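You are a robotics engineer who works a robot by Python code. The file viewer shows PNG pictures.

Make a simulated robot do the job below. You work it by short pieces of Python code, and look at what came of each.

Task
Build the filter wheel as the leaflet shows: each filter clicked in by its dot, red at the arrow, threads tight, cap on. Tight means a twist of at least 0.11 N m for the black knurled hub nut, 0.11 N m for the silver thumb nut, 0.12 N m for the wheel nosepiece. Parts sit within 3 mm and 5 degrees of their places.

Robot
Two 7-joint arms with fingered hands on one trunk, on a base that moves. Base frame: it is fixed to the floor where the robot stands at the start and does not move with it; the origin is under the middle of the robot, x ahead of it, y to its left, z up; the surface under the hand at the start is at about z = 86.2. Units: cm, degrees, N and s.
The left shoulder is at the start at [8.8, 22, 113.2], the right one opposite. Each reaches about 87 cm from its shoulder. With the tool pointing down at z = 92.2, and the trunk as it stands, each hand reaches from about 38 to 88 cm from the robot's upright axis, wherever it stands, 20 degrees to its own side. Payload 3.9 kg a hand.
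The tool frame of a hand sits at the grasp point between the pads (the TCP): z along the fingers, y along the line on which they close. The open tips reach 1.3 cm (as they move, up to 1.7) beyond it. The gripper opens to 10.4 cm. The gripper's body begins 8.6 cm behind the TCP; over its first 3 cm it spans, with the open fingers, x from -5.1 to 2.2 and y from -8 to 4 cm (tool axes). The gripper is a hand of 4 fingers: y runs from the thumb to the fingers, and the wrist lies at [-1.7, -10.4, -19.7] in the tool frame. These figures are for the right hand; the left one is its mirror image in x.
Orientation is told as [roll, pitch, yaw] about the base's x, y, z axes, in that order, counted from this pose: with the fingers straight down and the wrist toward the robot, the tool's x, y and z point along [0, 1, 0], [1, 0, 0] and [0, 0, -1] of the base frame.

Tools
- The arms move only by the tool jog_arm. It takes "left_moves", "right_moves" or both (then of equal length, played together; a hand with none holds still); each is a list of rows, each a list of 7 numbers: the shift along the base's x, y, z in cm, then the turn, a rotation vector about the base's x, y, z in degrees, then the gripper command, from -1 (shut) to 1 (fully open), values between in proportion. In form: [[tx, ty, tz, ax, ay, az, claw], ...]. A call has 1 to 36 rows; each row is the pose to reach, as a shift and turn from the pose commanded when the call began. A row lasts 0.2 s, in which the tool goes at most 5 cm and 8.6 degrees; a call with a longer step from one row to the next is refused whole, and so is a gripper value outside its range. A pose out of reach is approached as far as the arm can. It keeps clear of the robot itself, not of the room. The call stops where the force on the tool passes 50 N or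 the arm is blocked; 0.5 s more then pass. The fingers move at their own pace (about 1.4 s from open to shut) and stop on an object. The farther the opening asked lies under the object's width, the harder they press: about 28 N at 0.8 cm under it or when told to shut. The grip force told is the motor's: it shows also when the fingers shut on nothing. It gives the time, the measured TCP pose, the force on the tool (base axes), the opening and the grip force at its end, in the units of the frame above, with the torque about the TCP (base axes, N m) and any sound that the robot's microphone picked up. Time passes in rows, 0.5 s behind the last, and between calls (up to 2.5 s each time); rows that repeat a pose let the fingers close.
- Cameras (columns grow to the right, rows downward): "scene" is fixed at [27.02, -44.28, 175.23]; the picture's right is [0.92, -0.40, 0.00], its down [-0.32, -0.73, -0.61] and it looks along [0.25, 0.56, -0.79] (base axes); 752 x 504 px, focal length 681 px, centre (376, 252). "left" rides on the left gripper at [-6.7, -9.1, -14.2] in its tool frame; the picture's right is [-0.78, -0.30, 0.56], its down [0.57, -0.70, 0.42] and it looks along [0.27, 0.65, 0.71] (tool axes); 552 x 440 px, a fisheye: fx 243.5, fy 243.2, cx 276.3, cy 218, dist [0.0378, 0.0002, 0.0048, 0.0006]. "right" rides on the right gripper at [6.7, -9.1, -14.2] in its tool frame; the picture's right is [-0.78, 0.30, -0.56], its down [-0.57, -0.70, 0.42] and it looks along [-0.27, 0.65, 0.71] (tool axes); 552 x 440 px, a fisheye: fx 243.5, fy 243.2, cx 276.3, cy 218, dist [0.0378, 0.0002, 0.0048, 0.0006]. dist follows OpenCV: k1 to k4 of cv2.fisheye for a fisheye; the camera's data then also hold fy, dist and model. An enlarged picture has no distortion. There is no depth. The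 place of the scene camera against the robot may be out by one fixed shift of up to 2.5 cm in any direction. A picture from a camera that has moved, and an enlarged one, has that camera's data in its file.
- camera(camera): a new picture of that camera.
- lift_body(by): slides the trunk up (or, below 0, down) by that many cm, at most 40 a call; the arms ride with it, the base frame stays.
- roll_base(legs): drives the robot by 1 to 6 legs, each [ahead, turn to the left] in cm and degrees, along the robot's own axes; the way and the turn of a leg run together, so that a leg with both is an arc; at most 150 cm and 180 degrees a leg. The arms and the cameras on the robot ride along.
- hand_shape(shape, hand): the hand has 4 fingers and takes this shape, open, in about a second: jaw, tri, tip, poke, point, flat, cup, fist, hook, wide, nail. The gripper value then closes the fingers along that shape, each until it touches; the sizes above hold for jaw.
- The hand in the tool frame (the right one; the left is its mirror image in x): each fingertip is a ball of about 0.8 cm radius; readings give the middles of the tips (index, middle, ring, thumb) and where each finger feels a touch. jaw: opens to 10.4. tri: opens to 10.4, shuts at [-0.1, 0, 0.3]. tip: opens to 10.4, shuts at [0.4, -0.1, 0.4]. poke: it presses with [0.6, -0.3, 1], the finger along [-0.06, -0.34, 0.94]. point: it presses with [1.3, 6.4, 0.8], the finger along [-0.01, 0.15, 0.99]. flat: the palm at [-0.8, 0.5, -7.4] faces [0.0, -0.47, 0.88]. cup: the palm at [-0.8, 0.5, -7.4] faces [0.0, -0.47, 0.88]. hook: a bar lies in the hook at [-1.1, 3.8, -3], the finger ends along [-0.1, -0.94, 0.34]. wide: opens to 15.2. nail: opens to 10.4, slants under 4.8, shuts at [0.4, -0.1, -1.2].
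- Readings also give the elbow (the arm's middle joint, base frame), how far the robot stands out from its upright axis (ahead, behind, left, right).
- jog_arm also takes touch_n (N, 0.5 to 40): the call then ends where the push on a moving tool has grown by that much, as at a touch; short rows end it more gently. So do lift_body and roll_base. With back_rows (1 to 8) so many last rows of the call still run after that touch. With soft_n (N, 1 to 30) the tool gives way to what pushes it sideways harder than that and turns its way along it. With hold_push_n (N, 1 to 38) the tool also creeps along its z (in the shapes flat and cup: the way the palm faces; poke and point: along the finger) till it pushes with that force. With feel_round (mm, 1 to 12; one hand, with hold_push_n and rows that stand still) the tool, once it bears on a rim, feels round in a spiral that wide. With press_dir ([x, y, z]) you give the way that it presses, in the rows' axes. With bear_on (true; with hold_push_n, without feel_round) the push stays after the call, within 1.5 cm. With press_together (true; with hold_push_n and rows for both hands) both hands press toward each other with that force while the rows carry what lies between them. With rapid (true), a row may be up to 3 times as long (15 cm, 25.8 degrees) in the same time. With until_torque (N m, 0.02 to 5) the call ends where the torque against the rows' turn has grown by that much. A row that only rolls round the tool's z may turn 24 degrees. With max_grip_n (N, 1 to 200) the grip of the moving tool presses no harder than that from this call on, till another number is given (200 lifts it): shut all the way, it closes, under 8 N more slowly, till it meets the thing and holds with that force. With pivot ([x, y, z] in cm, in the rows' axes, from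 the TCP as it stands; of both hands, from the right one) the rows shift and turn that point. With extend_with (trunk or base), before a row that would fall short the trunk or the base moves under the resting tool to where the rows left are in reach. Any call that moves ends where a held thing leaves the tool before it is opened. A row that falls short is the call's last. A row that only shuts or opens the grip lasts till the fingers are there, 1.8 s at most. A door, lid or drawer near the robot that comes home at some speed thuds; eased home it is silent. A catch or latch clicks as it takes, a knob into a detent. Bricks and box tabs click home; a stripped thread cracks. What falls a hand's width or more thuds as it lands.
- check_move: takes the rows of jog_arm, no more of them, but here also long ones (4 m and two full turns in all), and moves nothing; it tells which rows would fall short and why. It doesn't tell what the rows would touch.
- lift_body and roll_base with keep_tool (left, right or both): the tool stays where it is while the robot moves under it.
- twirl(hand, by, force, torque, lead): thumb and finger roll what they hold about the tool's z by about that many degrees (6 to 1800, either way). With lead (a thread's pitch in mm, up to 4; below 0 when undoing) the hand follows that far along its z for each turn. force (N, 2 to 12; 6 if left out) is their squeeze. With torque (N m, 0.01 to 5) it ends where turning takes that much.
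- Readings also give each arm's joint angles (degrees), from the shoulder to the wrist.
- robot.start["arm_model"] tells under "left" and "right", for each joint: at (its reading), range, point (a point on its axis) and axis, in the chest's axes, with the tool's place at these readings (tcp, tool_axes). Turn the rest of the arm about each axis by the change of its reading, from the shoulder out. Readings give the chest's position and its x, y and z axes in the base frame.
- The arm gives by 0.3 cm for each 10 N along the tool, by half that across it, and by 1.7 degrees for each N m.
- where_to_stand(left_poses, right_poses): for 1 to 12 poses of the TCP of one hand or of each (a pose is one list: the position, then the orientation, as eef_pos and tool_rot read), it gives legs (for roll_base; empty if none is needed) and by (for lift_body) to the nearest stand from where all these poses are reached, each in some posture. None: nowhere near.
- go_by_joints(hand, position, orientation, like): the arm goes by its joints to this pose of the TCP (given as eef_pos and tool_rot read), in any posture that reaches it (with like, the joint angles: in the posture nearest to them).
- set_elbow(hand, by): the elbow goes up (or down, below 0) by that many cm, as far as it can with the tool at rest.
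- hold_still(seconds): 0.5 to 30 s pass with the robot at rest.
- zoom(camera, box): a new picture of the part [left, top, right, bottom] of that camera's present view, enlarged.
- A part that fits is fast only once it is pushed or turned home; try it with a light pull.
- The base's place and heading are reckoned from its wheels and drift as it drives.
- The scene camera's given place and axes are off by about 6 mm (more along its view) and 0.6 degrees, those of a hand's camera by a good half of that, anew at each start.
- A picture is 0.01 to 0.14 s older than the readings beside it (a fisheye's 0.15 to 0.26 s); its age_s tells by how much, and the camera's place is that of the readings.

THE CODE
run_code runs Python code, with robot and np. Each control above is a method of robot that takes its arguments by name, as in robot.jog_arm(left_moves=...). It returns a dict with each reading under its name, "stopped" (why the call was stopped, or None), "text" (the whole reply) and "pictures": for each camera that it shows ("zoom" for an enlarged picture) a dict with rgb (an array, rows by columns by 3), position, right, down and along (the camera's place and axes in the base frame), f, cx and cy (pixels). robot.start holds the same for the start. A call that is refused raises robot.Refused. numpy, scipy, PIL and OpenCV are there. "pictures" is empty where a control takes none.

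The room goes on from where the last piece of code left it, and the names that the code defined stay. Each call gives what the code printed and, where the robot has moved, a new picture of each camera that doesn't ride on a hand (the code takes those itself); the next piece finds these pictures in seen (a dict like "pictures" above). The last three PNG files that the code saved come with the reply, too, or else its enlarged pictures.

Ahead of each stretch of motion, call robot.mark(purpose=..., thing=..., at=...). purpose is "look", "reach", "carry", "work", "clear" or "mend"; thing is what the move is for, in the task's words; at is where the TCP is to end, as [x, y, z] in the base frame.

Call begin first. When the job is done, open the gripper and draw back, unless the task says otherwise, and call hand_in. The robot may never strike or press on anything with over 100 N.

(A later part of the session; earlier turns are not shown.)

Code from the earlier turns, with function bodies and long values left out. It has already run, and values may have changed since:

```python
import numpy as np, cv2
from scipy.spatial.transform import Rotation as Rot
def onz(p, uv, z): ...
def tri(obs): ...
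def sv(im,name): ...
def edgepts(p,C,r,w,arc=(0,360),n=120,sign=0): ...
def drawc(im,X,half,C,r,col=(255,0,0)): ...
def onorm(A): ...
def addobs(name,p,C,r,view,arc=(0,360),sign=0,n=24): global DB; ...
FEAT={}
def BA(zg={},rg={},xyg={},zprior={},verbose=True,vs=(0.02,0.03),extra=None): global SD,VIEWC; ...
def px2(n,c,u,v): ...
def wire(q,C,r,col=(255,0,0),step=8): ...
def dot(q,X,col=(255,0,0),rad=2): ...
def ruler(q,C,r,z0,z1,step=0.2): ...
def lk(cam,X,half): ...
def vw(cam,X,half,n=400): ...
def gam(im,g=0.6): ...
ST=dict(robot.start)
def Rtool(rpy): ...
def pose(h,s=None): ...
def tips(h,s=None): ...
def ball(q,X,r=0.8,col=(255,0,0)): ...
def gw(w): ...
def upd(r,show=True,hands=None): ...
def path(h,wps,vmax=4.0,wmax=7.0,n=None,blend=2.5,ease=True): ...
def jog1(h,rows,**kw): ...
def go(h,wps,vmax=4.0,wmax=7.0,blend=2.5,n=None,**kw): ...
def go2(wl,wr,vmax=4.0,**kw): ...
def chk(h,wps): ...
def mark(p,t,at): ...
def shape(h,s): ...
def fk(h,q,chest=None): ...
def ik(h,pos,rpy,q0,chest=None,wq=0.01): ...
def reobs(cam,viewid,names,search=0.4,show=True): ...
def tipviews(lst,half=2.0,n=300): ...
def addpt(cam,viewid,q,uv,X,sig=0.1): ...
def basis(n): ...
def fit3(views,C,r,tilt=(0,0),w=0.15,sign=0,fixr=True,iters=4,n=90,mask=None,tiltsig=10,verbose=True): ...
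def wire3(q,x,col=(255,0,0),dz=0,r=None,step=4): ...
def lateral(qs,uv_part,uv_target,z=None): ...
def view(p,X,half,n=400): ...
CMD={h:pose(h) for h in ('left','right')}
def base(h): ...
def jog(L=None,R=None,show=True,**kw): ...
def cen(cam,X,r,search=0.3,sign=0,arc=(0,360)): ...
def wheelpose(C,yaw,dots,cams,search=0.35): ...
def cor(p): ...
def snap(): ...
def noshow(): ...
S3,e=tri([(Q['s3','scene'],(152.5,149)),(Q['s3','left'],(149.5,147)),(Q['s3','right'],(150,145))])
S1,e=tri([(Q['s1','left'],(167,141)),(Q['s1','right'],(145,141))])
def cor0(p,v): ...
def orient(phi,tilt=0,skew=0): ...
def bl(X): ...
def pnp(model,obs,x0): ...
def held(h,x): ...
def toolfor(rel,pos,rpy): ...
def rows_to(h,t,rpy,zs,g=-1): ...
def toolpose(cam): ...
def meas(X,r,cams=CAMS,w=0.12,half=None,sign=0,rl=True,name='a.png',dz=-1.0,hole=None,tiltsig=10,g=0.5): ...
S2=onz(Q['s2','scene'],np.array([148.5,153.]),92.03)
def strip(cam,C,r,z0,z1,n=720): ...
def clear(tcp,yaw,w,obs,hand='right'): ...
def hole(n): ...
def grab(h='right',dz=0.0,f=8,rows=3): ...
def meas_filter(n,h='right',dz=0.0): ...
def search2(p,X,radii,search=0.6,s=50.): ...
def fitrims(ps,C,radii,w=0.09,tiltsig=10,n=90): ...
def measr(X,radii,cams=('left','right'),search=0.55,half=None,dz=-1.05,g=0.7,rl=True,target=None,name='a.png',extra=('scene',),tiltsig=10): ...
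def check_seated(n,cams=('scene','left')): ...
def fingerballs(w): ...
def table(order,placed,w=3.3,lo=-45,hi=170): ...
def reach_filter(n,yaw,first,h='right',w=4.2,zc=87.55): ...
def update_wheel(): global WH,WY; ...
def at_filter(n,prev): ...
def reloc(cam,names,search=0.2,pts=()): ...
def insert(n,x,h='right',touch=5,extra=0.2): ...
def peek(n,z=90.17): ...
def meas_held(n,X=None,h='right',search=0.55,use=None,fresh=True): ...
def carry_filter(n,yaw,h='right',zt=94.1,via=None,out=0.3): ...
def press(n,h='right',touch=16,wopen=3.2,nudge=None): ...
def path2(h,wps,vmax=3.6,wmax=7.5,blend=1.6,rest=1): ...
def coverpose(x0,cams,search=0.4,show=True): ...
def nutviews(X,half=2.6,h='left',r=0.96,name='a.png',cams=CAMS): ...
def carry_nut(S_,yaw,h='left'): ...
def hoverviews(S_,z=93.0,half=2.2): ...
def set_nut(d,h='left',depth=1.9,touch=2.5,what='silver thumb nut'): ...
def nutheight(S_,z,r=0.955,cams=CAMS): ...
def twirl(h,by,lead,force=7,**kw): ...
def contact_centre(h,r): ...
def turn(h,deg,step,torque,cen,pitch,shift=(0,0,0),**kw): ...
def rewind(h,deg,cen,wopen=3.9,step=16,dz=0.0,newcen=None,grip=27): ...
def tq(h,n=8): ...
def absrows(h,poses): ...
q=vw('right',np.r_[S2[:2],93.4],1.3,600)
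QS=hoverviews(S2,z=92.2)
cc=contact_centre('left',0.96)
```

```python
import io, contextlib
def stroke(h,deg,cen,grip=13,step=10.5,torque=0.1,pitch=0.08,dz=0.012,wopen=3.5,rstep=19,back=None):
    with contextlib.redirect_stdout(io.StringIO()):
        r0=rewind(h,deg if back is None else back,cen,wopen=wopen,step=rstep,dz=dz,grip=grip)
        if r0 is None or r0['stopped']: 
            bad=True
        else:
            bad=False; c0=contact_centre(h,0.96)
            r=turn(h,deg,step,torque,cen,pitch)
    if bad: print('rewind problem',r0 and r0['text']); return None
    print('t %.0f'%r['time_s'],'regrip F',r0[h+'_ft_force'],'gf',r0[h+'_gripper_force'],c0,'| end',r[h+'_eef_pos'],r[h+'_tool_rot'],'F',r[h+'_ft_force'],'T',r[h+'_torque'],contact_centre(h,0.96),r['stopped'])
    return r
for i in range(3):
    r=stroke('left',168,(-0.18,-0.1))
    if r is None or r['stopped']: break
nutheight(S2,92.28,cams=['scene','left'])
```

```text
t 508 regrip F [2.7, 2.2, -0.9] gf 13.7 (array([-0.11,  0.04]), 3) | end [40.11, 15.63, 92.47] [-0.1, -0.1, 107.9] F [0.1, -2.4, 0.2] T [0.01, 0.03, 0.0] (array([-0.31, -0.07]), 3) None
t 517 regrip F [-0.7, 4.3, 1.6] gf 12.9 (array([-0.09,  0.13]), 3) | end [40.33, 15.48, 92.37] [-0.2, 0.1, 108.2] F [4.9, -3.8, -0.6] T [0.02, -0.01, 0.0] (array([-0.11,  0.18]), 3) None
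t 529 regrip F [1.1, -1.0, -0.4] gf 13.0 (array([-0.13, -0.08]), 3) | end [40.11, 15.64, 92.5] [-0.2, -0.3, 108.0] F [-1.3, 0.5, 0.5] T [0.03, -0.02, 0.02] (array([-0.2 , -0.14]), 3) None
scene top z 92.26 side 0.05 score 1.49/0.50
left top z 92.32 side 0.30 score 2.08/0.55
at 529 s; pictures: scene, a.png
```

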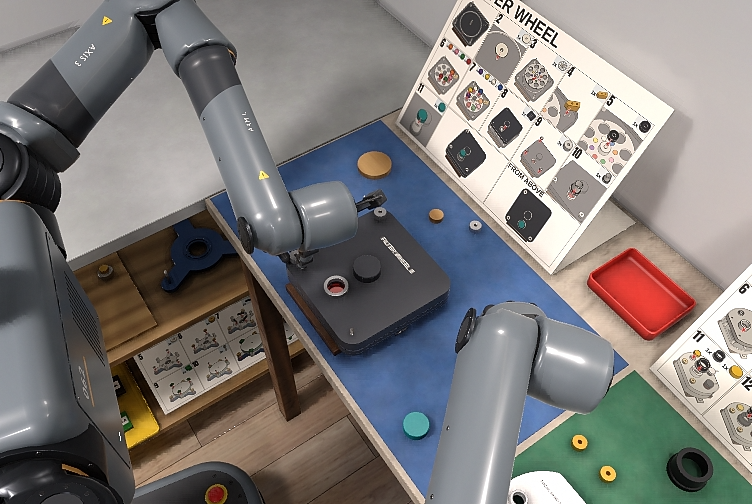

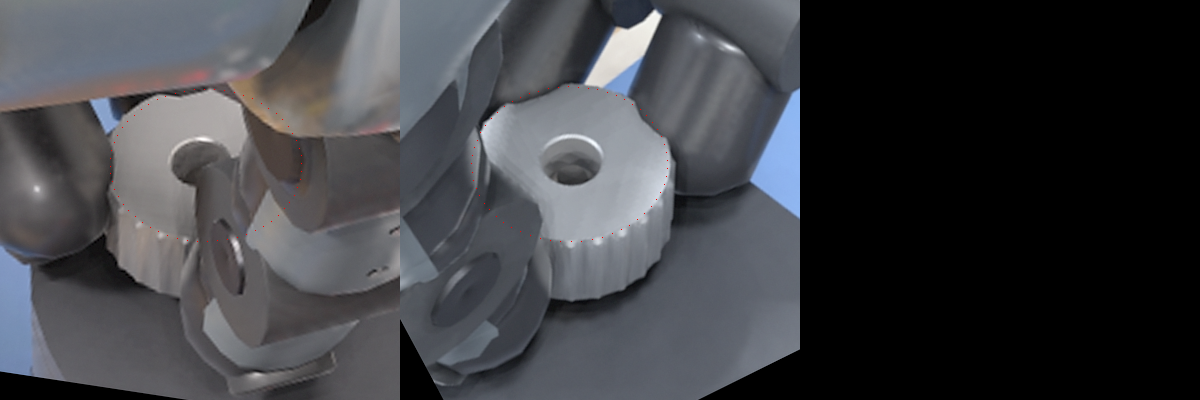

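```python
for i in range(4):
    r=stroke('left',168,(-0.18,-0.1),grip=13 if i<3 else 20)
    if r is None or r['stopped']: break
nutheight(S2,92.12,cams=['scene','left'])
```

```text
t 539 regrip F [-0.1, 0.5, -0.3] gf 9.2 (array([-0.  , -0.05]), 3) | end [40.15, 15.57, 92.37] [0.0, -0.5, 108.1] F [2.2, 0.0, -0.7] T [0.01, -0.01, 0.0] (array([-0.31,  0.02]), 3) None
t 549 regrip F [-1.0, -2.3, 0.4] gf 9.3 (array([-0.06, -0.09]), 3) | end [40.19, 15.82, 92.37] [-0.2, -0.2, 108.1] F [2.5, -0.4, -0.3] T [-0.02, -0.02, -0.02] (array([-0.05, -0.23]), 3) None
t 558 regrip F [-0.4, 4.5, 1.6] gf 12.9 (array([-0.14,  0.11]), 3) | end [40.18, 15.47, 92.4] [-0.2, 0.0, 108.3] F [4.1, -5.1, 0.2] T [-0.02, -0.06, -0.01] (array([-0.07,  0.11]), 3) None
t 568 regrip F [-0.6, -1.7, 0.4] gf 20.1 (array([-0.18, -0.  ]), 3) | end [40.05, 15.65, 92.29] [-0.1, -0.3, 107.8] F [0.4, -3.6, 0.0] T [-0.02, -0.04, 0.01] (array([-0.14, -0.12]), 3) None
scene top z 92.15 side 0.01 score 1.47/0.51
left top z 92.06 side 0.28 score 2.18/0.53
at 568 s; pictures: scene, a.png
```

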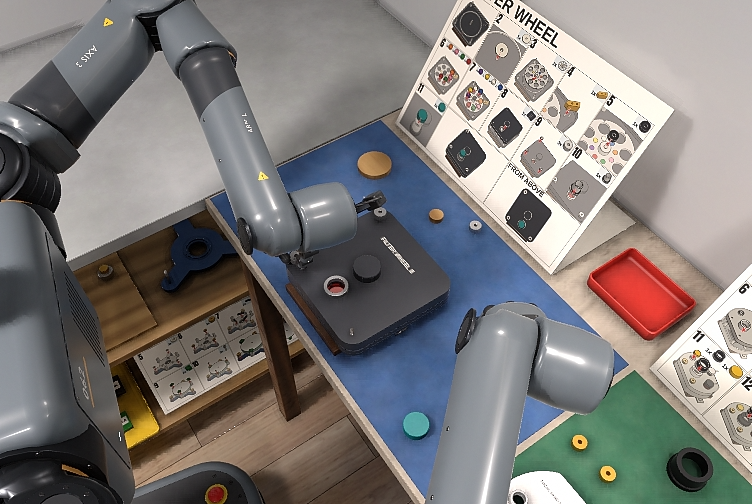

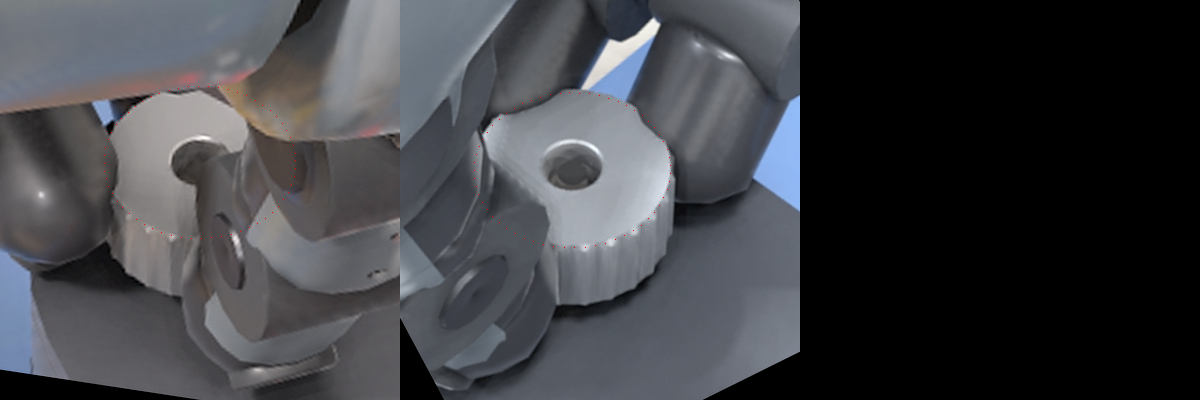

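```python
nutheight(S1,92.08,cams=['scene'])
for i in range(3):
    r=stroke('left',168,(-0.16,-0.05),grip=27,step=6.0,torque=0.12,dz=0.03)
    if r is None or r['stopped']: break
nutheight(S2,92.08,cams=['scene','left'])
```

```text
scene top z 92.09 side 0.02 score 2.66/0.31
t 579 regrip F [-1.3, 2.5, 1.4] gf 27.3 (array([0.04, 0.22]), 3) | end [40.26, 15.52, 92.32] [-0.1, -0.1, 108.4] F [5.8, -4.9, -0.5] T [0.05, 0.03, 0.05] (array([-0.01,  0.09]), 3) None
t 590 regrip F [0.0, 0.9, -0.3] gf 18.8 (array([0.01, 0.12]), 3) | end [40.55, 15.57, 92.25] [0.2, -0.1, -146.1] F [2.3, 2.1, 0.0] T [0.0, 0.03, 0.07] (array([-0.1 ,  0.13]), 3) stopped in row 11 (left hand): the torque grew by the amount asked; the commanded pose is now the measured one
scene top z 92.08 side 0.00 score 1.53/0.55
left top z 92.54 side 0.24 score 1.88/0.63
at 590 s; pictures: scene, a.png
```

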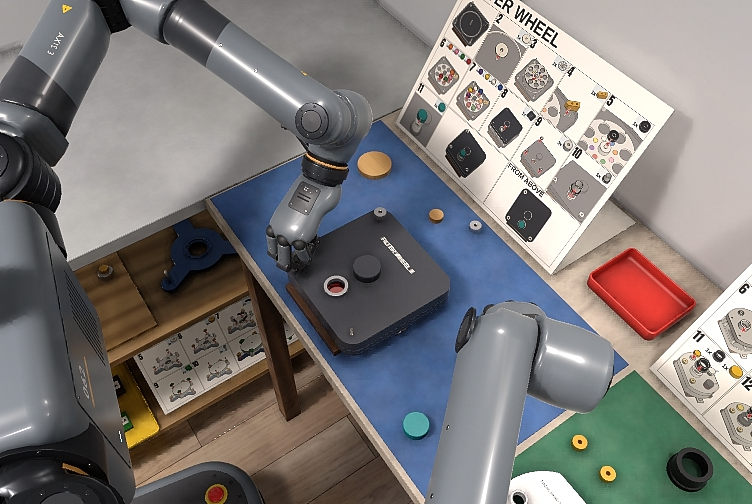

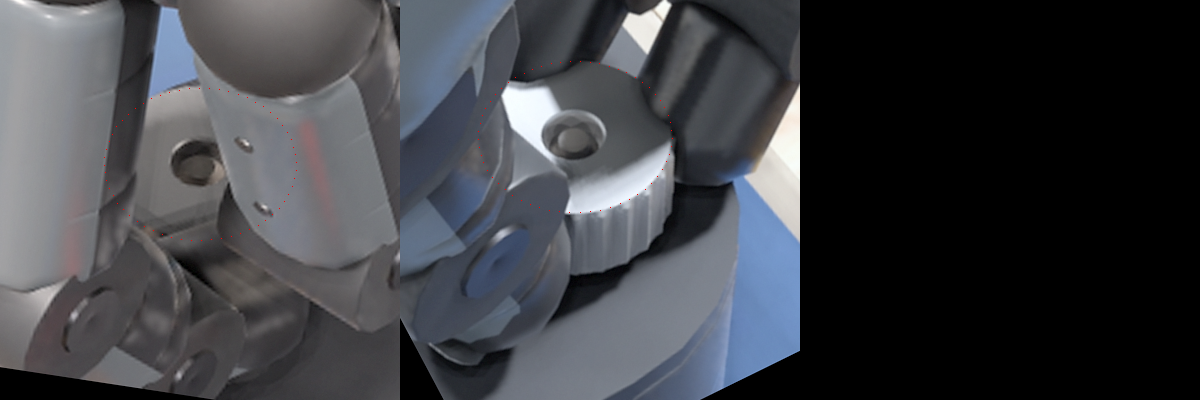

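```python
r=turn('left',45,1.8,0.10,(-0.1,0.12),0.0)
```

```text
t=595.5 stopped: None ["left joints allow a turn about the tool's z of: [70.0, -110.0]"]
  left [39.59, 14.85, 92.67] [0.5, -0.5, 169.0] F [-14.7, -9.2, 7.2] T [-0.01, 0.06, 0.13] w 0.07 gf 26.6
     left_fingertips: [[-0.81, 0.92, 0.45], [1.12, 0.71, 0.35], [3.01, -0.43, -6.52], [0.45, 0.27, -0.25]]
     left_touch: [[-0.78, 0.35, 0.4], -, -, [0.58, 0.25, 0.38]]
     left_joint angles: [96.4, 63.6, -90.7, 116.4, 133.5, -96.0, -124.5]
   centre (array([-0.15, -0.37]), 2)
at 596 s; pictures: scene
```

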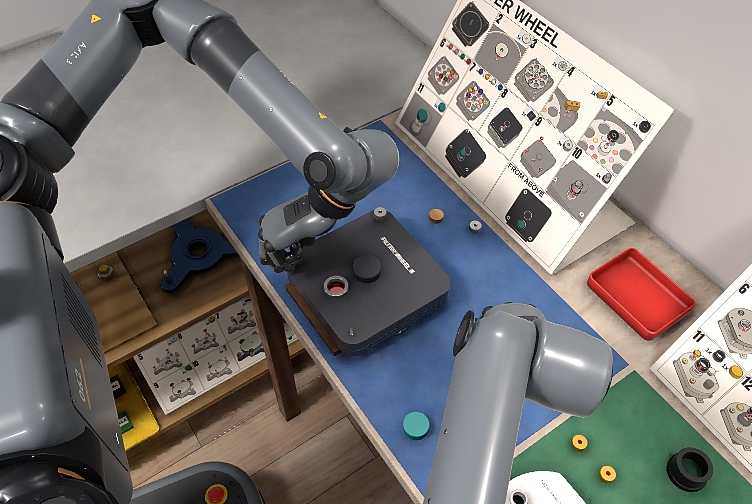

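```python
print(r['text']); print(CMD['left'][0])
snap(); nutviews(np.r_[S2[:2],92.08],3.2)
```

```text
time_s: 595.5
left_eef_pos: [39.59, 14.85, 92.67]
left_tool_rot: [0.5, -0.5, 169.0]
left_ft_force: [-14.7, -9.2, 7.2]
left_torque: [-0.01, 0.06, 0.13]
left_gripper_width: 0.07
left_gripper_force: 26.6
left_shape: tri
left_fingertips: [[-0.81, 0.92, 0.45], [1.12, 0.71, 0.35], [3.01, -0.43, -6.52], [0.45, 0.27, -0.25]]
left_touch: [[-0.78, 0.35, 0.4], -, -, [0.58, 0.25, 0.38]]
left_joint angles: [96.4, 63.6, -90.7, 116.4, 133.5, -96.0, -124.5]
left_elbow: [30.96, 38.66, 123.44]
right_eef_pos: [55.78, -14.76, 98.61]
right_tool_rot: [-0.4, -0.3, 70.0]
right_ft_force: [-0.4, -0.1, -0.1]
right_torque: [0.0, 0.0, 0.01]
right_gripper_width: 4.47
right_gripper_force: 0.1
right_shape: tri
right_fingertips: [[0.96, 2.92, 0.46], [-1.1, 2.97, 0.43], [-3.05, -0.65, -5.47], [-0.01, -3.17, 0.32]]
right_joint angles: [67.2, 75.6, -55.4, 111.3, 108.7, -60.0, -22.4]
right_elbow: [25.64, -46.04, 116.45]
left joints allow a turn about the tool's z of: [70.0, -110.0]
trunk travel left (down, up): [-58.3, 35.7]
robot x, y, heading: [-0.19, -0.14, 0.1]
stands out: [61.4, 23.5, 46.1, 52.7]
chest position: [-0.29, -0.16, 113.14]
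chest axes: [[1.0, 0.0, 0.0029], [0.0, 1.0, 0.002], [-0.0029, -0.002, 1.0]]
[39.59 14.85 92.67]
at 596 s; pictures: a.png
```

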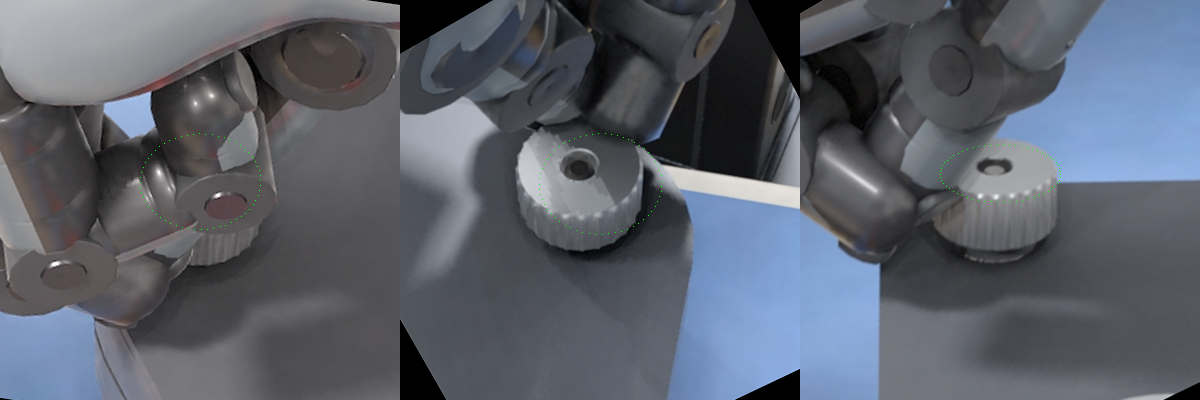

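```python
CMD['left']=(np.array([40.49,15.47,92.25]),Rtool([0.2,-0.1,168.9]))
NUT2=np.array([40.42,15.62,0])
cen2=np.array([0.12,0.08,0]); rpy=[0,0,-140]; t=np.r_[NUT2[:2],92.25]-Rtool(rpy)@cen2
mark('mend','silver thumb nut',t)
g=gw(4.0); o=CMD['left'][0]
rv=lambda yaw: Rot.from_matrix(Rtool([0,0,yaw])@CMD['left'][1].T).as_rotvec(degrees=True)
d=t-o
rows=[[-0.3,-0.2,0.9,0,0,0,g],[-0.3,-0.2,1.5,0,0,0,g],[-0.2,-0.1,1.7,0,0,0,g]]
for k,yaw in enumerate(np.linspace(169,220,8)[1:]):
    s=(k+1)/7; rows.append([d[0]*s-0.2*(1-s),d[1]*s-0.1*(1-s),1.7 if k<4 else 1.7-0.4*(k-3)]+list(rv(yaw))+[g])
rows+= [list(d+[0,0,0.15])+list(rv(220))+[g],list(d)+list(rv(220))+[g]]
r=jog1('left',rows)
snap(); nutviews(np.r_[S2[:2],92.08],3.2)
```

```text
t=598.2 stopped: None ["left joints allow a turn about the tool's z of: [120.0, -60.0]"]
  left [40.29, 15.82, 92.34] [-0.2, 0.0, -140.1] F [0.3, 0.3, -0.5] T [-0.02, -0.02, 0.01] w 3.82 gf 0.0
     left_fingertips: [[-0.83, 2.81, 0.4], [1.06, 2.8, 0.36], [3.08, -0.7, -5.42], [-0.02, -2.87, 0.28]]
     left_joint angles: [96.0, 78.4, -93.7, 119.7, 140.9, -74.2, -93.2]
     off command [-0.11  0.06  0.09]
at 598 s; pictures: scene, a.png
```

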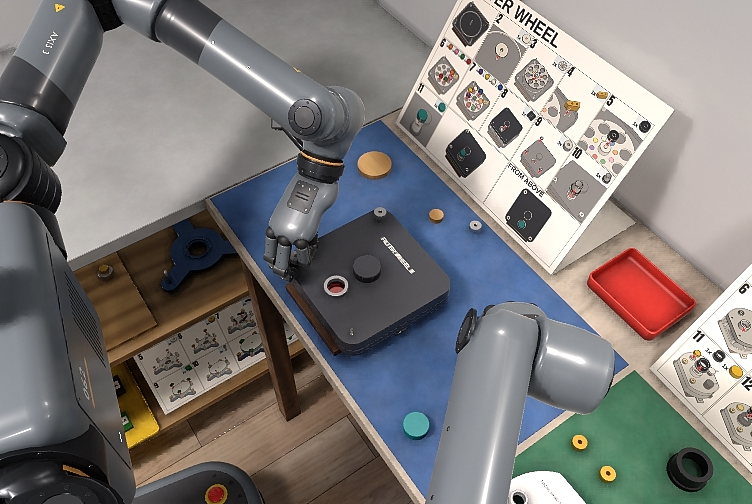

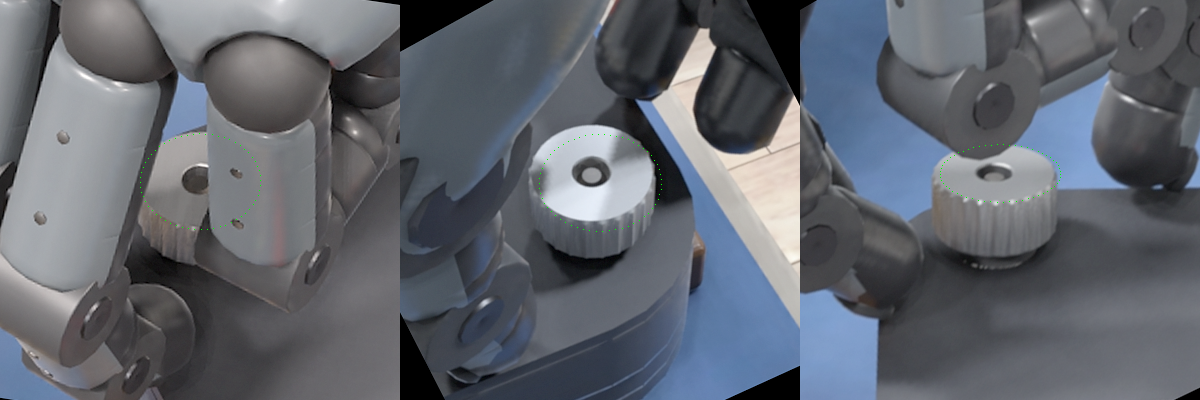

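```python
r=jog1('left',[[0,0,-0.05,0,0,0,-1]]*5,max_grip_n=28); print(contact_centre('left',0.96))
```

```text
t=600.5 stopped: None ["left joints allow a turn about the tool's z of: [120.0, -60.0]"]
  left [40.33, 16.03, 92.05] [-0.1, -0.1, -140.1] F [-0.1, 3.4, 0.4] T [-0.08, -0.03, -0.01] w 0.67 gf 28.5
     left_mean force: [-0.51, 1.86, 0.41]
     left_fingertips: [[-0.73, 0.77, 0.24], [1.14, 0.95, 0.19], [2.99, -0.54, -6.25], [-0.01, -1.07, 0.2]]
     left_touch: [[-0.57, 0.76, 0.33], [0.79, 0.75, 0.73], -, [0.05, -0.8, 0.25]]
     left_joint angles: [95.8, 78.4, -93.7, 119.7, 140.8, -74.1, -93.4]
     off command [-0.07  0.27 -0.15]
(array([0.11, 0.12]), 3)
at 601 s; pictures: scene
```

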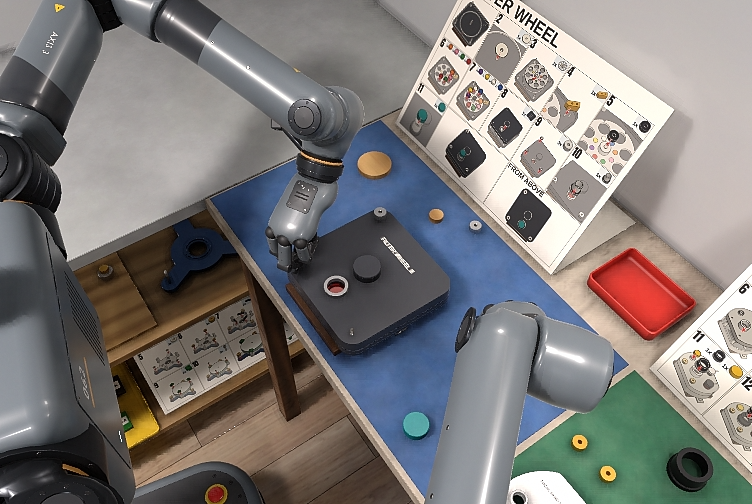

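```python
mark('work','silver thumb nut',[40.4,15.8,92.2])
r=turn('left',24,1.5,0.13,(0.1,0.1),0.0,shift=(-0.03,0.1,0))
```

```text
t=603.7 stopped: stopped in row 8 (left hand): the torque grew by the amount asked; the commanded pose is now the measured one ["left joints allow a turn about the tool's z of: [110.0, -70.0]", 'stopped in row 8 (left hand): the torque grew by the amount asked; the commanded pose is now the measured one']
  left [40.53, 15.89, 92.11] [0.3, -0.1, -150.5] F [1.8, 2.3, 0.0] T [-0.11, -0.03, 0.1] w 0.6 gf 27.8
     left_fingertips: [[-0.73, 0.92, 0.4], [1.03, 0.93, 0.16], [2.96, -0.54, -6.46], [-0.08, -0.99, 0.3]]
     left_touch: [[-0.6, 0.76, 0.37], [0.78, 0.63, 0.79], -, [-0.09, -0.82, 0.18]]
     left_joint angles: [96.0, 75.0, -93.4, 117.7, 140.3, -79.1, -100.6]
   centre (array([0.03, 0.08]), 3)
at 604 s; pictures: scene
```

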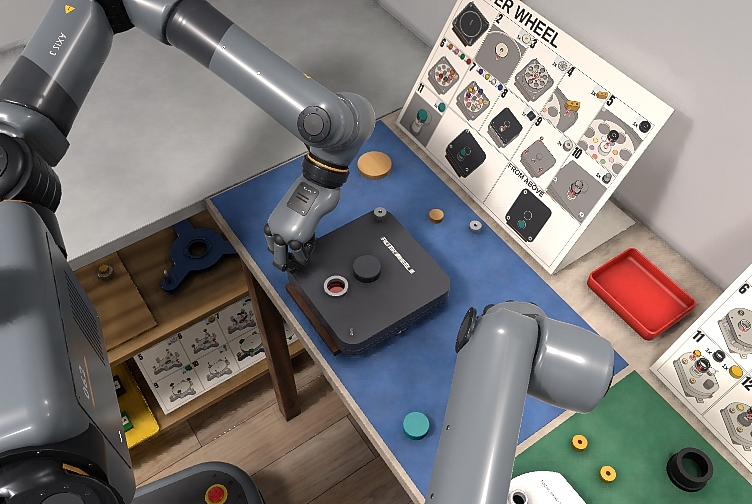

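```python
r=turn('left',8,1.0,0.07,(0.03,0.08),0.0)
```

```text
t=607.0 stopped: stopped in row 8 (left hand): the torque grew by the amount asked; the commanded pose is now the measured one ["left joints allow a turn about the tool's z of: [100.0, -80.0]", 'stopped in row 8 (left hand): the torque grew by the amount asked; the commanded pose is now the measured one']
  left [40.58, 15.92, 92.12] [0.6, -0.3, -157.0] F [0.4, 1.5, 0.7] T [-0.13, 0.02, 0.14] w 0.6 gf 28.4
     left_fingertips: [[-0.73, 0.92, 0.4], [1.1, 0.98, 0.23], [2.96, -0.54, -6.46], [-0.05, -1.1, 0.27]]
     left_touch: [[-0.58, 0.71, 0.41], [0.73, 0.69, 0.73], -, [0.05, -0.76, 0.06]]
     left_joint angles: [95.4, 73.1, -92.4, 116.6, 139.5, -82.5, -105.0]
   centre (array([0.07, 0.1 ]), 3)
at 607 s; pictures: scene
```

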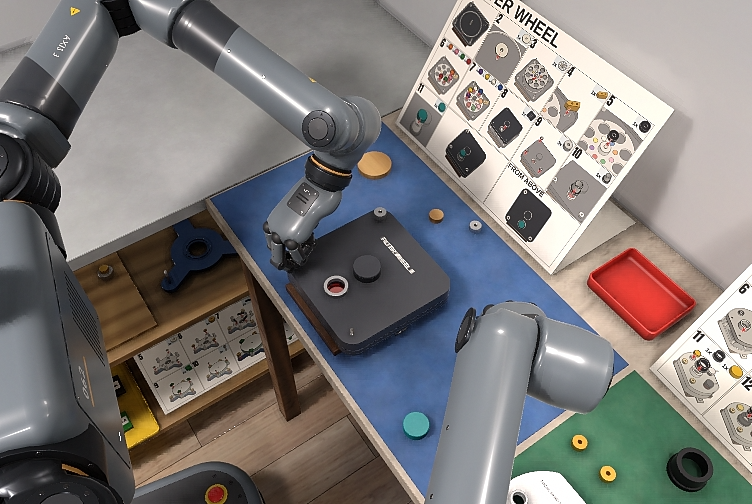

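```python
r=turn('left',3,0.75,0.06,(0.07,0.1),0.0,shift=(0,0,0.25))
```

```text
t=608.0 stopped: None ["left joints allow a turn about the tool's z of: [100.0, -80.0]"]
  left [40.51, 15.84, 92.2] [0.5, -0.1, -159.9] F [-0.1, 1.8, -4.9] T [-0.12, 0.05, 0.21] w 0.59 gf 28.7
     left_fingertips: [[-0.9, 0.93, 0.39], [1.08, 1.04, 0.24], [2.96, -0.54, -6.46], [0.11, -0.99, 0.24]]
     left_touch: [[-0.59, 0.78, 0.38], [0.82, 0.78, 0.81], -, [0.07, -0.76, 0.2]]
     left_joint angles: [95.3, 72.2, -92.0, 116.3, 139.0, -84.1, -106.6]
   centre (array([0.12, 0.17]), 3)
at 608 s; pictures: scene
```

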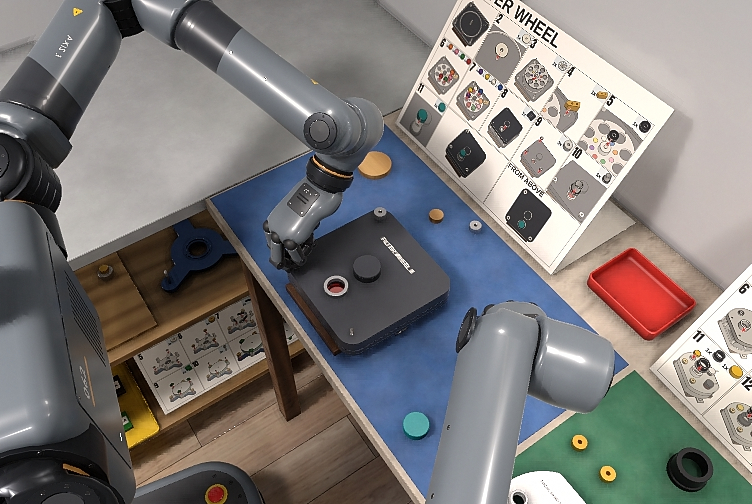

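```python
snap(); p=lk('scene',np.r_[70,13,90],30) 
P0=robot.camera(camera='scene')['pictures']['scene']
def ray(p,uv): 
    d=np.array(p['along'])+(uv[0]-p['cx'])/p['f']*np.array(p['right'])+(uv[1]-p['cy'])/p['f']*np.array(p['down']); return d/np.linalg.norm(d)
c0=np.array(P0['position'])+(np.array([26.65,-44.7,172.93])-np.array(P0['position']))
def hit(uv,z): d=ray(P0,uv); return c0+d*(z-c0[2])/d[2]
b1=hit((553,272),86.0); b0=hit((396,124),86.0); e=(b1-b0)/np.linalg.norm(b1-b0)
d=ray(P0,(675,108)); k=((b1-c0)@e)/(d@e); top=c0+k*d
print(b0,b1,top); up=(top-b1)/np.linalg.norm(top-b1); nL=np.cross(e,up); print(up,nL)
nL=nL*np.sign(-nL[0])
C_=np.r_[FEAT['nutC'][:2],87.58]
for yaw in (-45,-58,-70,-85):
    R_=Rtool([0,0,yaw]); pts={'ring':[4.2,0.5,-5.5],'body':[5.1,4,-8.6],'body2':[5.1,-8,-8.6],'mid':[2,5,-2],'tip':[1.9,3.2,0.8],'wrist':[6.7,-10.4,-19.7]}
    print(yaw,{k:round(float((C_+R_@np.array(v)-b1)@nL),1) for k,v in pts.items()})
```

```text
[69.23 42.65 86.  ] [77.45  1.53 86.  ] [ 92.6    4.56 111.64]
[0.51 0.1  0.86] [-0.84 -0.17  0.52]
-45 {'ring': 4.6, 'body': 3.9, 'body2': 9.6, 'mid': 2.2, 'tip': 1.7, 'wrist': 15.3}
-58 {'ring': 4.3, 'body': 4.1, 'body2': 7.7, 'mid': 2.9, 'tip': 2.1, 'wrist': 12.9}
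-70 {'ring': 4.2, 'body': 4.6, 'body2': 6.1, 'mid': 3.7, 'tip': 2.5, 'wrist': 10.8}
-85 {'ring': 4.3, 'body': 5.4, 'body2': 4.3, 'mid': 4.8, 'tip': 3.2, 'wrist': 8.4}
at 608 s; pictures: 2575_zoom.png
```

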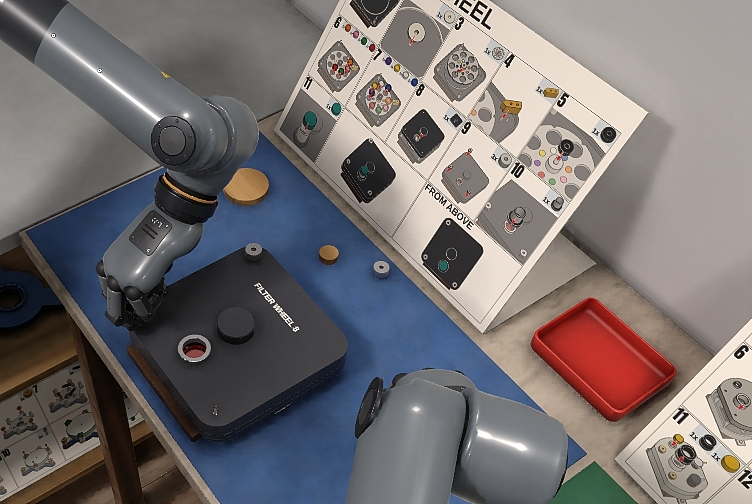

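```python
OFFT=np.array([-0.05,0.0,0])
o,R=CMD['left']
rpyC=[0,0,-68]; tC=np.r_[FEAT['nutC'][:2],87.58]-Rtool(rpyC)@OFFT
g=gw(3.7)
mark('clear','silver thumb nut',o+[0,0,2.8])
r=jog1('left',[[0,0,0,0,0,0,g]])
o,R=CMD['left']
wps=[(o+[0,0,3.0],[0,0,-155],g),(np.r_[o[:2]*0.3+tC[:2]*0.7,95.3],[0,0,-90],g),(tC+[-0.5,0,5.5],[0,0,-70],g),(tC+[0,0,2.4],rpyC,g),(tC,rpyC,g)]
rows=np.array(path2('left',wps,vmax=3.2,wmax=8.0,blend=1.2,rest=1)); rows[:,6]=g
print(rows[:,:3]+o)
mark('reach','silver thumb nut',tC)
r=jog1('left',rows)
snap(); nutviews(FEAT['nutC'][:3],3.2)
```

```text
t=610.0 stopped: None ["left joints allow a turn about the tool's z of: [100.0, -80.0]"]
  left [40.64, 15.91, 92.22] [0.5, -0.1, -159.9] F [0.1, -0.4, -0.1] T [0.02, 0.02, 0.02] w 3.6 gf 0.1
     left_mean force: [-0.3, 0.48, -0.07]
     left_fingertips: [[-0.84, 2.59, 0.4], [1.15, 2.59, 0.38], [2.95, -0.69, -5.47], [0.01, -2.87, 0.24]]
     left_joint angles: [95.2, 72.2, -91.9, 116.3, 139.0, -84.0, -106.6]
     off command [0.13 0.07 0.02]
[[40.45 15.81 93.55]
 [41.26 15.7  95.18]
 [43.65 15.52 95.2 ]
 [46.04 15.34 95.21]
 [48.43 15.16 95.22]
 [50.82 14.98 95.23]
 [53.21 14.8  95.24]
 [55.6  14.61 95.25]
 [57.99 14.43 95.26]
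 [60.38 14.25 95.28]
 [63.16 14.03 94.74]
 [66.05 13.8  93.98]
 [68.93 13.57 93.2 ]
 [69.93 13.52 90.55]
 [70.03 13.52 88.46]
 [70.03 13.52 87.87]
 [70.03 13.52 87.63]
 [70.03 13.52 87.56]]
t=614.1 stopped: None ["left joints allow a turn about the tool's z of: [20.0, -40.0]"]
  left [69.93, 13.53, 87.88] [0.0, 0.3, -68.4] F [0.2, 0.0, 0.6] T [0.02, -0.04, -0.02] w 3.6 gf 0.1
     left_fingertips: [[-0.84, 2.59, 0.4], [1.15, 2.59, 0.38], [2.95, -0.69, -5.47], [0.01, -2.87, 0.24]]
     left_joint angles: [90.4, 47.2, -97.1, 63.4, 137.7, -48.4, -52.5]
     off command [-0.1   0.01  0.32]
at 614 s; pictures: scene, a.png
```

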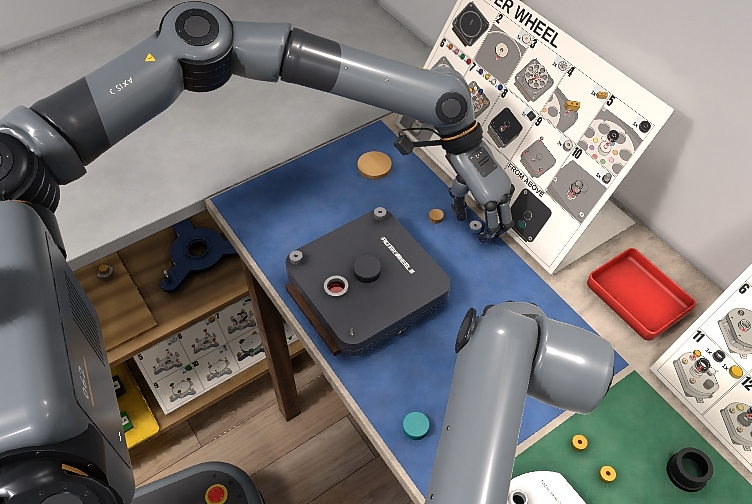

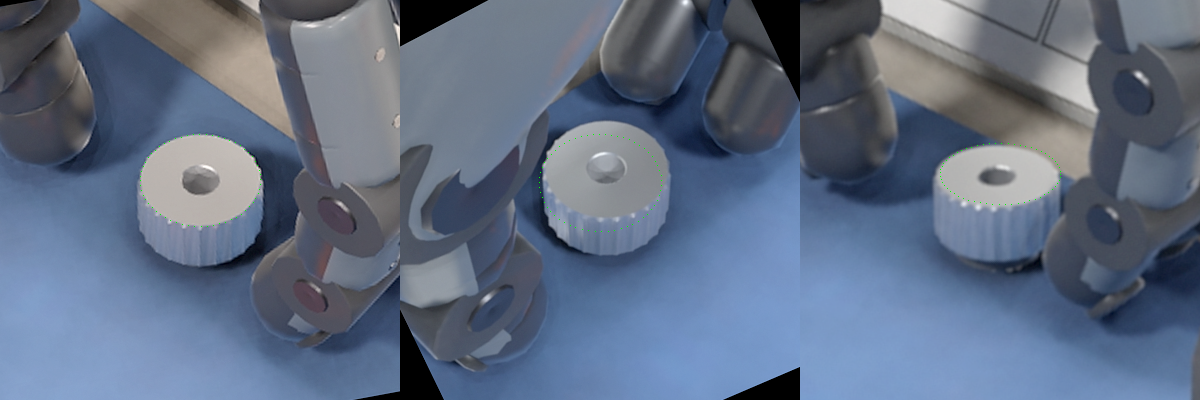

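```python
r=grab('left',0,9); cc=contact_centre('left',0.96); print(cc)
assert cc and cc[1]==3
OFFT=np.r_[cc[0],0]
snap(); nutviews(FEAT['nutC'][:3],3.2,name='b.png')
o,R=CMD['left']; print(o)
```

```text
t=616.0 stopped: None ["left joints allow a turn about the tool's z of: [20.0, -40.0]"]
  left [69.93, 13.54, 87.88] [0.0, 0.3, -68.4] F [-0.3, 0.9, 0.8] T [0.0, -0.02, -0.01] w 1.04 gf 6.2
     left_mean force: [0.14, 0.08, 0.16]
     left_fingertips: [[-0.8, 1.49, 0.41], [1.09, 1.3, 0.39], [3.05, -0.72, -5.89], [0.01, -1.3, 0.31]]
     left_touch: [[-0.39, 1.12, 0.4], [0.68, 0.91, 0.48], -, [0.14, -0.71, 0.38]]
     left_joint angles: [90.4, 47.2, -97.0, 63.3, 137.7, -48.4, -52.5]
     off command [-0.1   0.02  0.32]
(array([-0.01,  0.24]), 3)
[70.03 13.52 87.56]
at 616 s; pictures: scene, b.png
```

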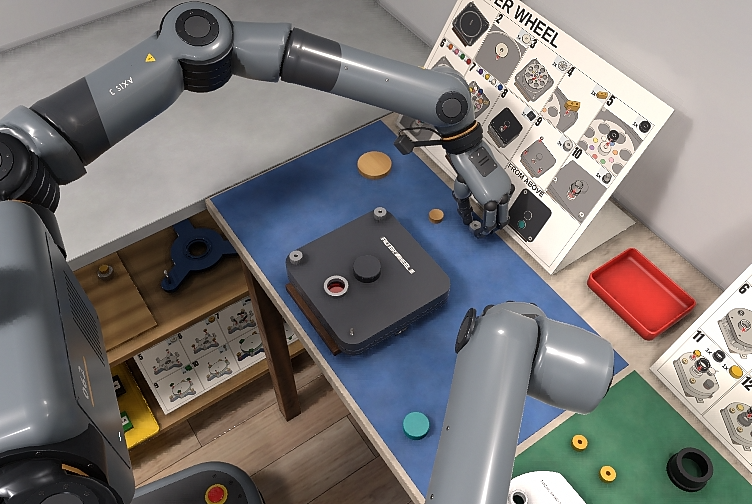

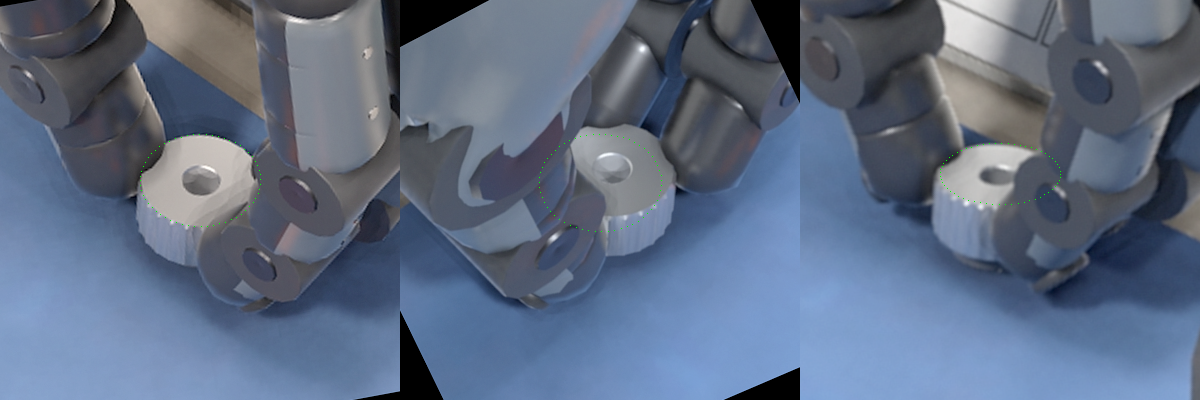

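```python
carry_nut(S3,-62)
QS=hoverviews(S3); print(contact_centre('left',0.96))
```

```text
t=619.7 stopped: None ["left joints allow a turn about the tool's z of: [210.0, -30.0]"]
  left [42.95, 1.08, 94.26] [-0.1, 0.3, -62.2] F [-0.2, -0.5, 0.0] T [0.0, -0.02, 0.0] w 1.1 gf 9.0
     left_fingertips: [[-0.8, 1.49, 0.41], [1.09, 1.3, 0.39], [3.07, -0.5, -6.37], [0.01, -1.3, 0.31]]
     left_touch: [[-0.51, 1.13, 0.36], [0.73, 1.06, 0.33], -, [0.12, -0.7, 0.31]]
     left_joint angles: [152.1, 42.8, -143.4, 137.3, 127.5, 5.9, 9.1]
     off command [-0.19 -0.    0.25]
(array([0.07, 0.32]), 3)
at 620 s; pictures: scene, a.png
```

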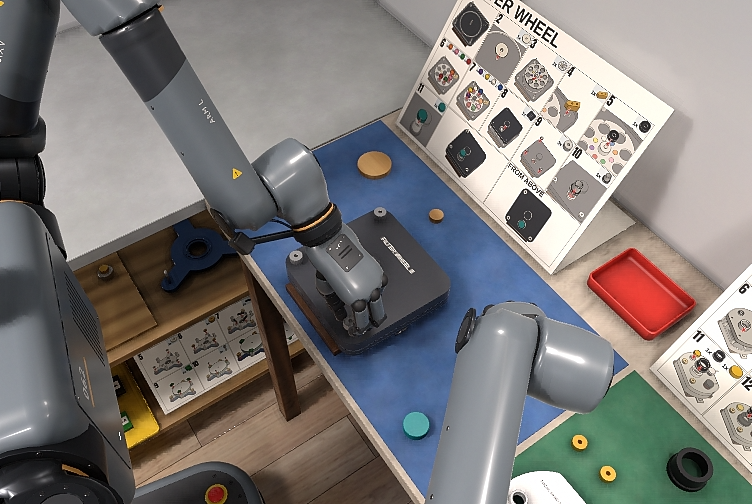

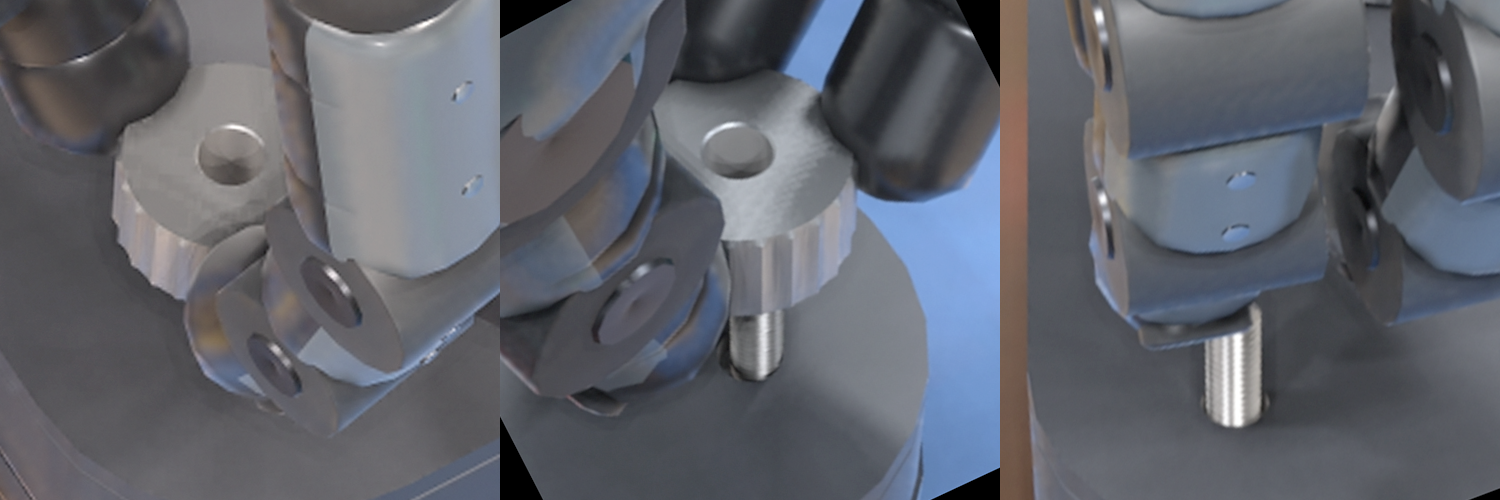

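```python
for q in QS: print(q['position'],q['right'])
print(lateral(QS[:2],[229,238],[250,256]))
print(onz(QS[0],(229,154),93.95),onz(QS[0],(229,154),93.85),onz(QS[1],(238,150),93.9),onz(QS[1],(256,357),90.72), onz(QS[2],(234,408),90.72),S3)
print(ST['text'][-420:])
```

```text
[ 26.65 -44.7  172.93] [ 0.94 -0.34  0.  ]
[ 32.63   6.19 109.18] [-0.45 -0.89  0.  ]
[ 46.24 -20.9  112.11] [ 0.99  0.14 -0.  ]
(array([-0.11,  0.23]), array([-0., -0.]))
[43.12  1.08 93.95] [43.15  1.14 93.85] [43.37  0.91 93.9 ] [43.3   0.77 90.72] [43.1   0.79 90.72] [43.24  0.87 92.03]
 -3.17, 0.32]]
right_joint angles: [67.3, 75.7, -55.3, 111.2, 108.9, -60.2, -22.4]
right_elbow: [25.46, -45.71, 116.25]
left joints allow a turn about the tool's z of: [210.0, -30.0]
trunk travel left (down, up): [-58.3, 35.7]
robot x, y, heading: [-0.19, -0.14, 0.1]
stands out: [61.7, 23.5, 31.9, 52.5]
chest position: [0.03, -0.02, 113.07]
chest axes: [[1.0, 0.0001, 0.0], [-0.0001, 1.0, 0.0004], [0.0, -0.0004, 1.0]]
at 620 s; pictures: none, as the robot has not moved
```

```python
r=set_nut((-0.11,0.22))
QS=hoverviews(S3,z=92.2); print(contact_centre('left',0.96)); print(onz(QS[0],(250,250),92.4))
```

```text
t=622.5 stopped: stopped in row 12 (left hand): the force on the tool changed by as much as was asked; the commanded pose now lies on the row's line, as far along as the tool got ["left joints allow a turn about the tool's z of: [10.0, -20.0]", "stopped in row 12 (left hand): the force on the tool changed by as much as was asked; the commanded pose now lies on the row's line, as far along as the tool got"]
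  left [43.11, 0.75, 92.8] [-0.1, 0.2, -62.2] F [-0.2, 0.1, 0.7] T [-0.03, 0.01, 0.0] w 1.15 gf 8.4
     left_fingertips: [[-0.81, 1.53, 0.25], [1.09, 1.3, 0.39], [3.07, -0.5, -6.37], [0.01, -1.3, 0.31]]
     left_touch: [[-0.52, 1.1, 0.29], [0.71, 0.93, 0.47], -, [0.09, -0.74, 0.35]]
     left_joint angles: [151.1, 38.2, -144.3, 136.5, 129.3, 10.0, 8.5]
(array([0.  , 0.26]), 3)
[43.12  0.53 92.4 ]
at 623 s; pictures: scene, a.png
```

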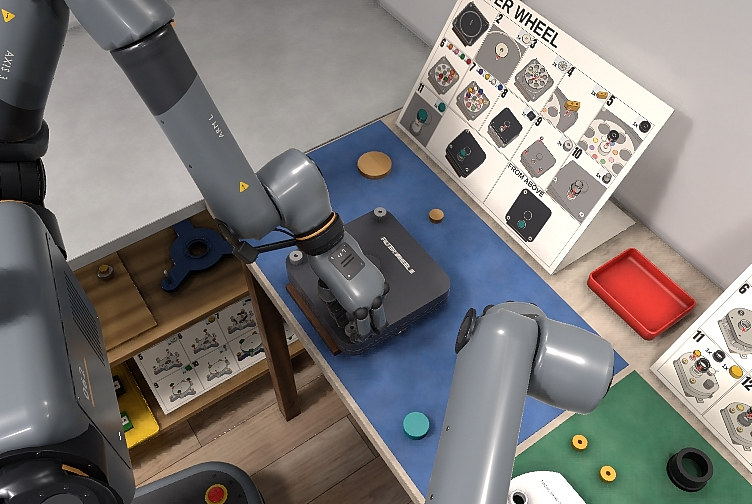

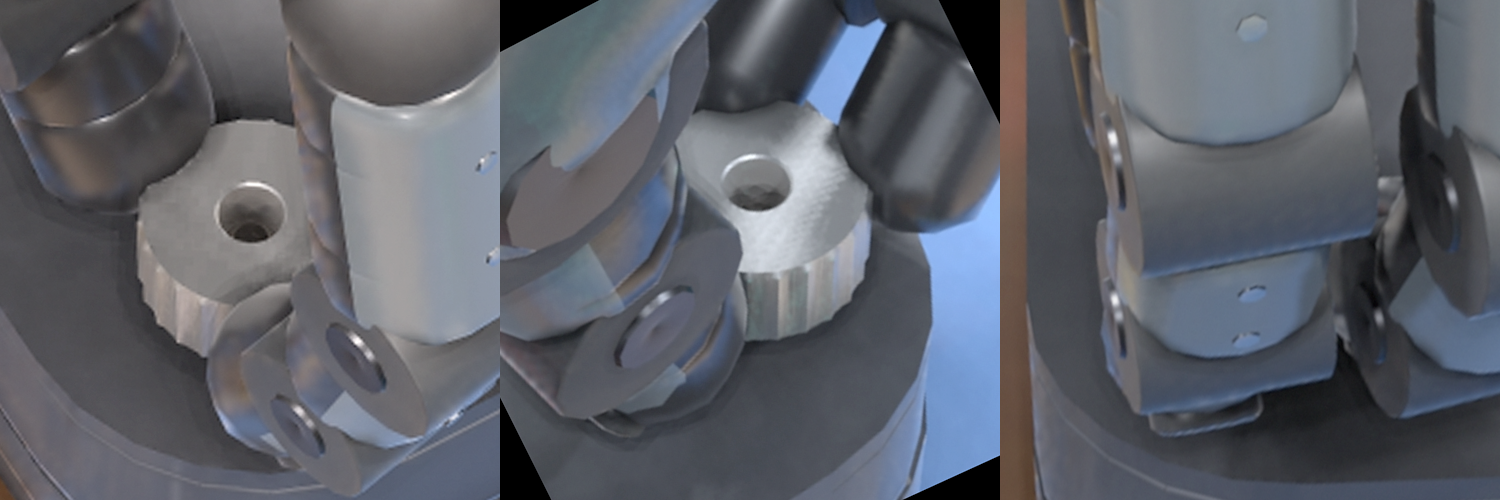

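```python
rr=robot.check_move(left_moves=[[0,0,0,0,0,-x,-1] for x in np.arange(8,185,8)]); print(rr['text'][:300])
if rr['text'].startswith('every'):
    mark('work','silver thumb nut',[43.2,0.8,92.5])
    r=turn('left',180,8.0,0.12,(0.0,0.24),0.08,shift=(0,0,-0.06))
    nutheight(S3,92.35,cams=['scene','left'])
```

```text
every row is in reach
left fingertips at the last pose, as now bent (base frame): [[43.3, 2.5, 92.5], [41.6, 1.6, 92.4], [40.6, -0.8, 99.2], [43.7, -0.5, 92.5]]
t=627.6 stopped: None ["left joints allow a turn about the tool's z of: [30.0, -200.0]"]
  left [43.23, 0.45, 92.9] [-0.1, 0.0, 117.6] F [-2.9, 1.5, 0.5] T [0.01, 0.04, 0.03] w 1.12 gf 9.0
     left_fingertips: [[-0.8, 1.58, 0.29], [1.11, 1.27, 0.36], [3.07, -0.5, -6.37], [0.09, -1.43, 0.28]]
     left_touch: [[-0.54, 1.17, 0.26], [0.74, 0.95, 0.43], -, [-0.06, -0.69, 0.29]]
     left_joint angles: [104.6, 29.4, -90.4, 100.7, 120.9, -106.3, -154.2]
   centre (array([-0.02,  0.32]), 3)
scene top z 92.87 side 0.61 score 0.74/0.30
left top z 92.58 side 0.26 score 2.02/0.53
at 628 s; pictures: scene, a.png
```

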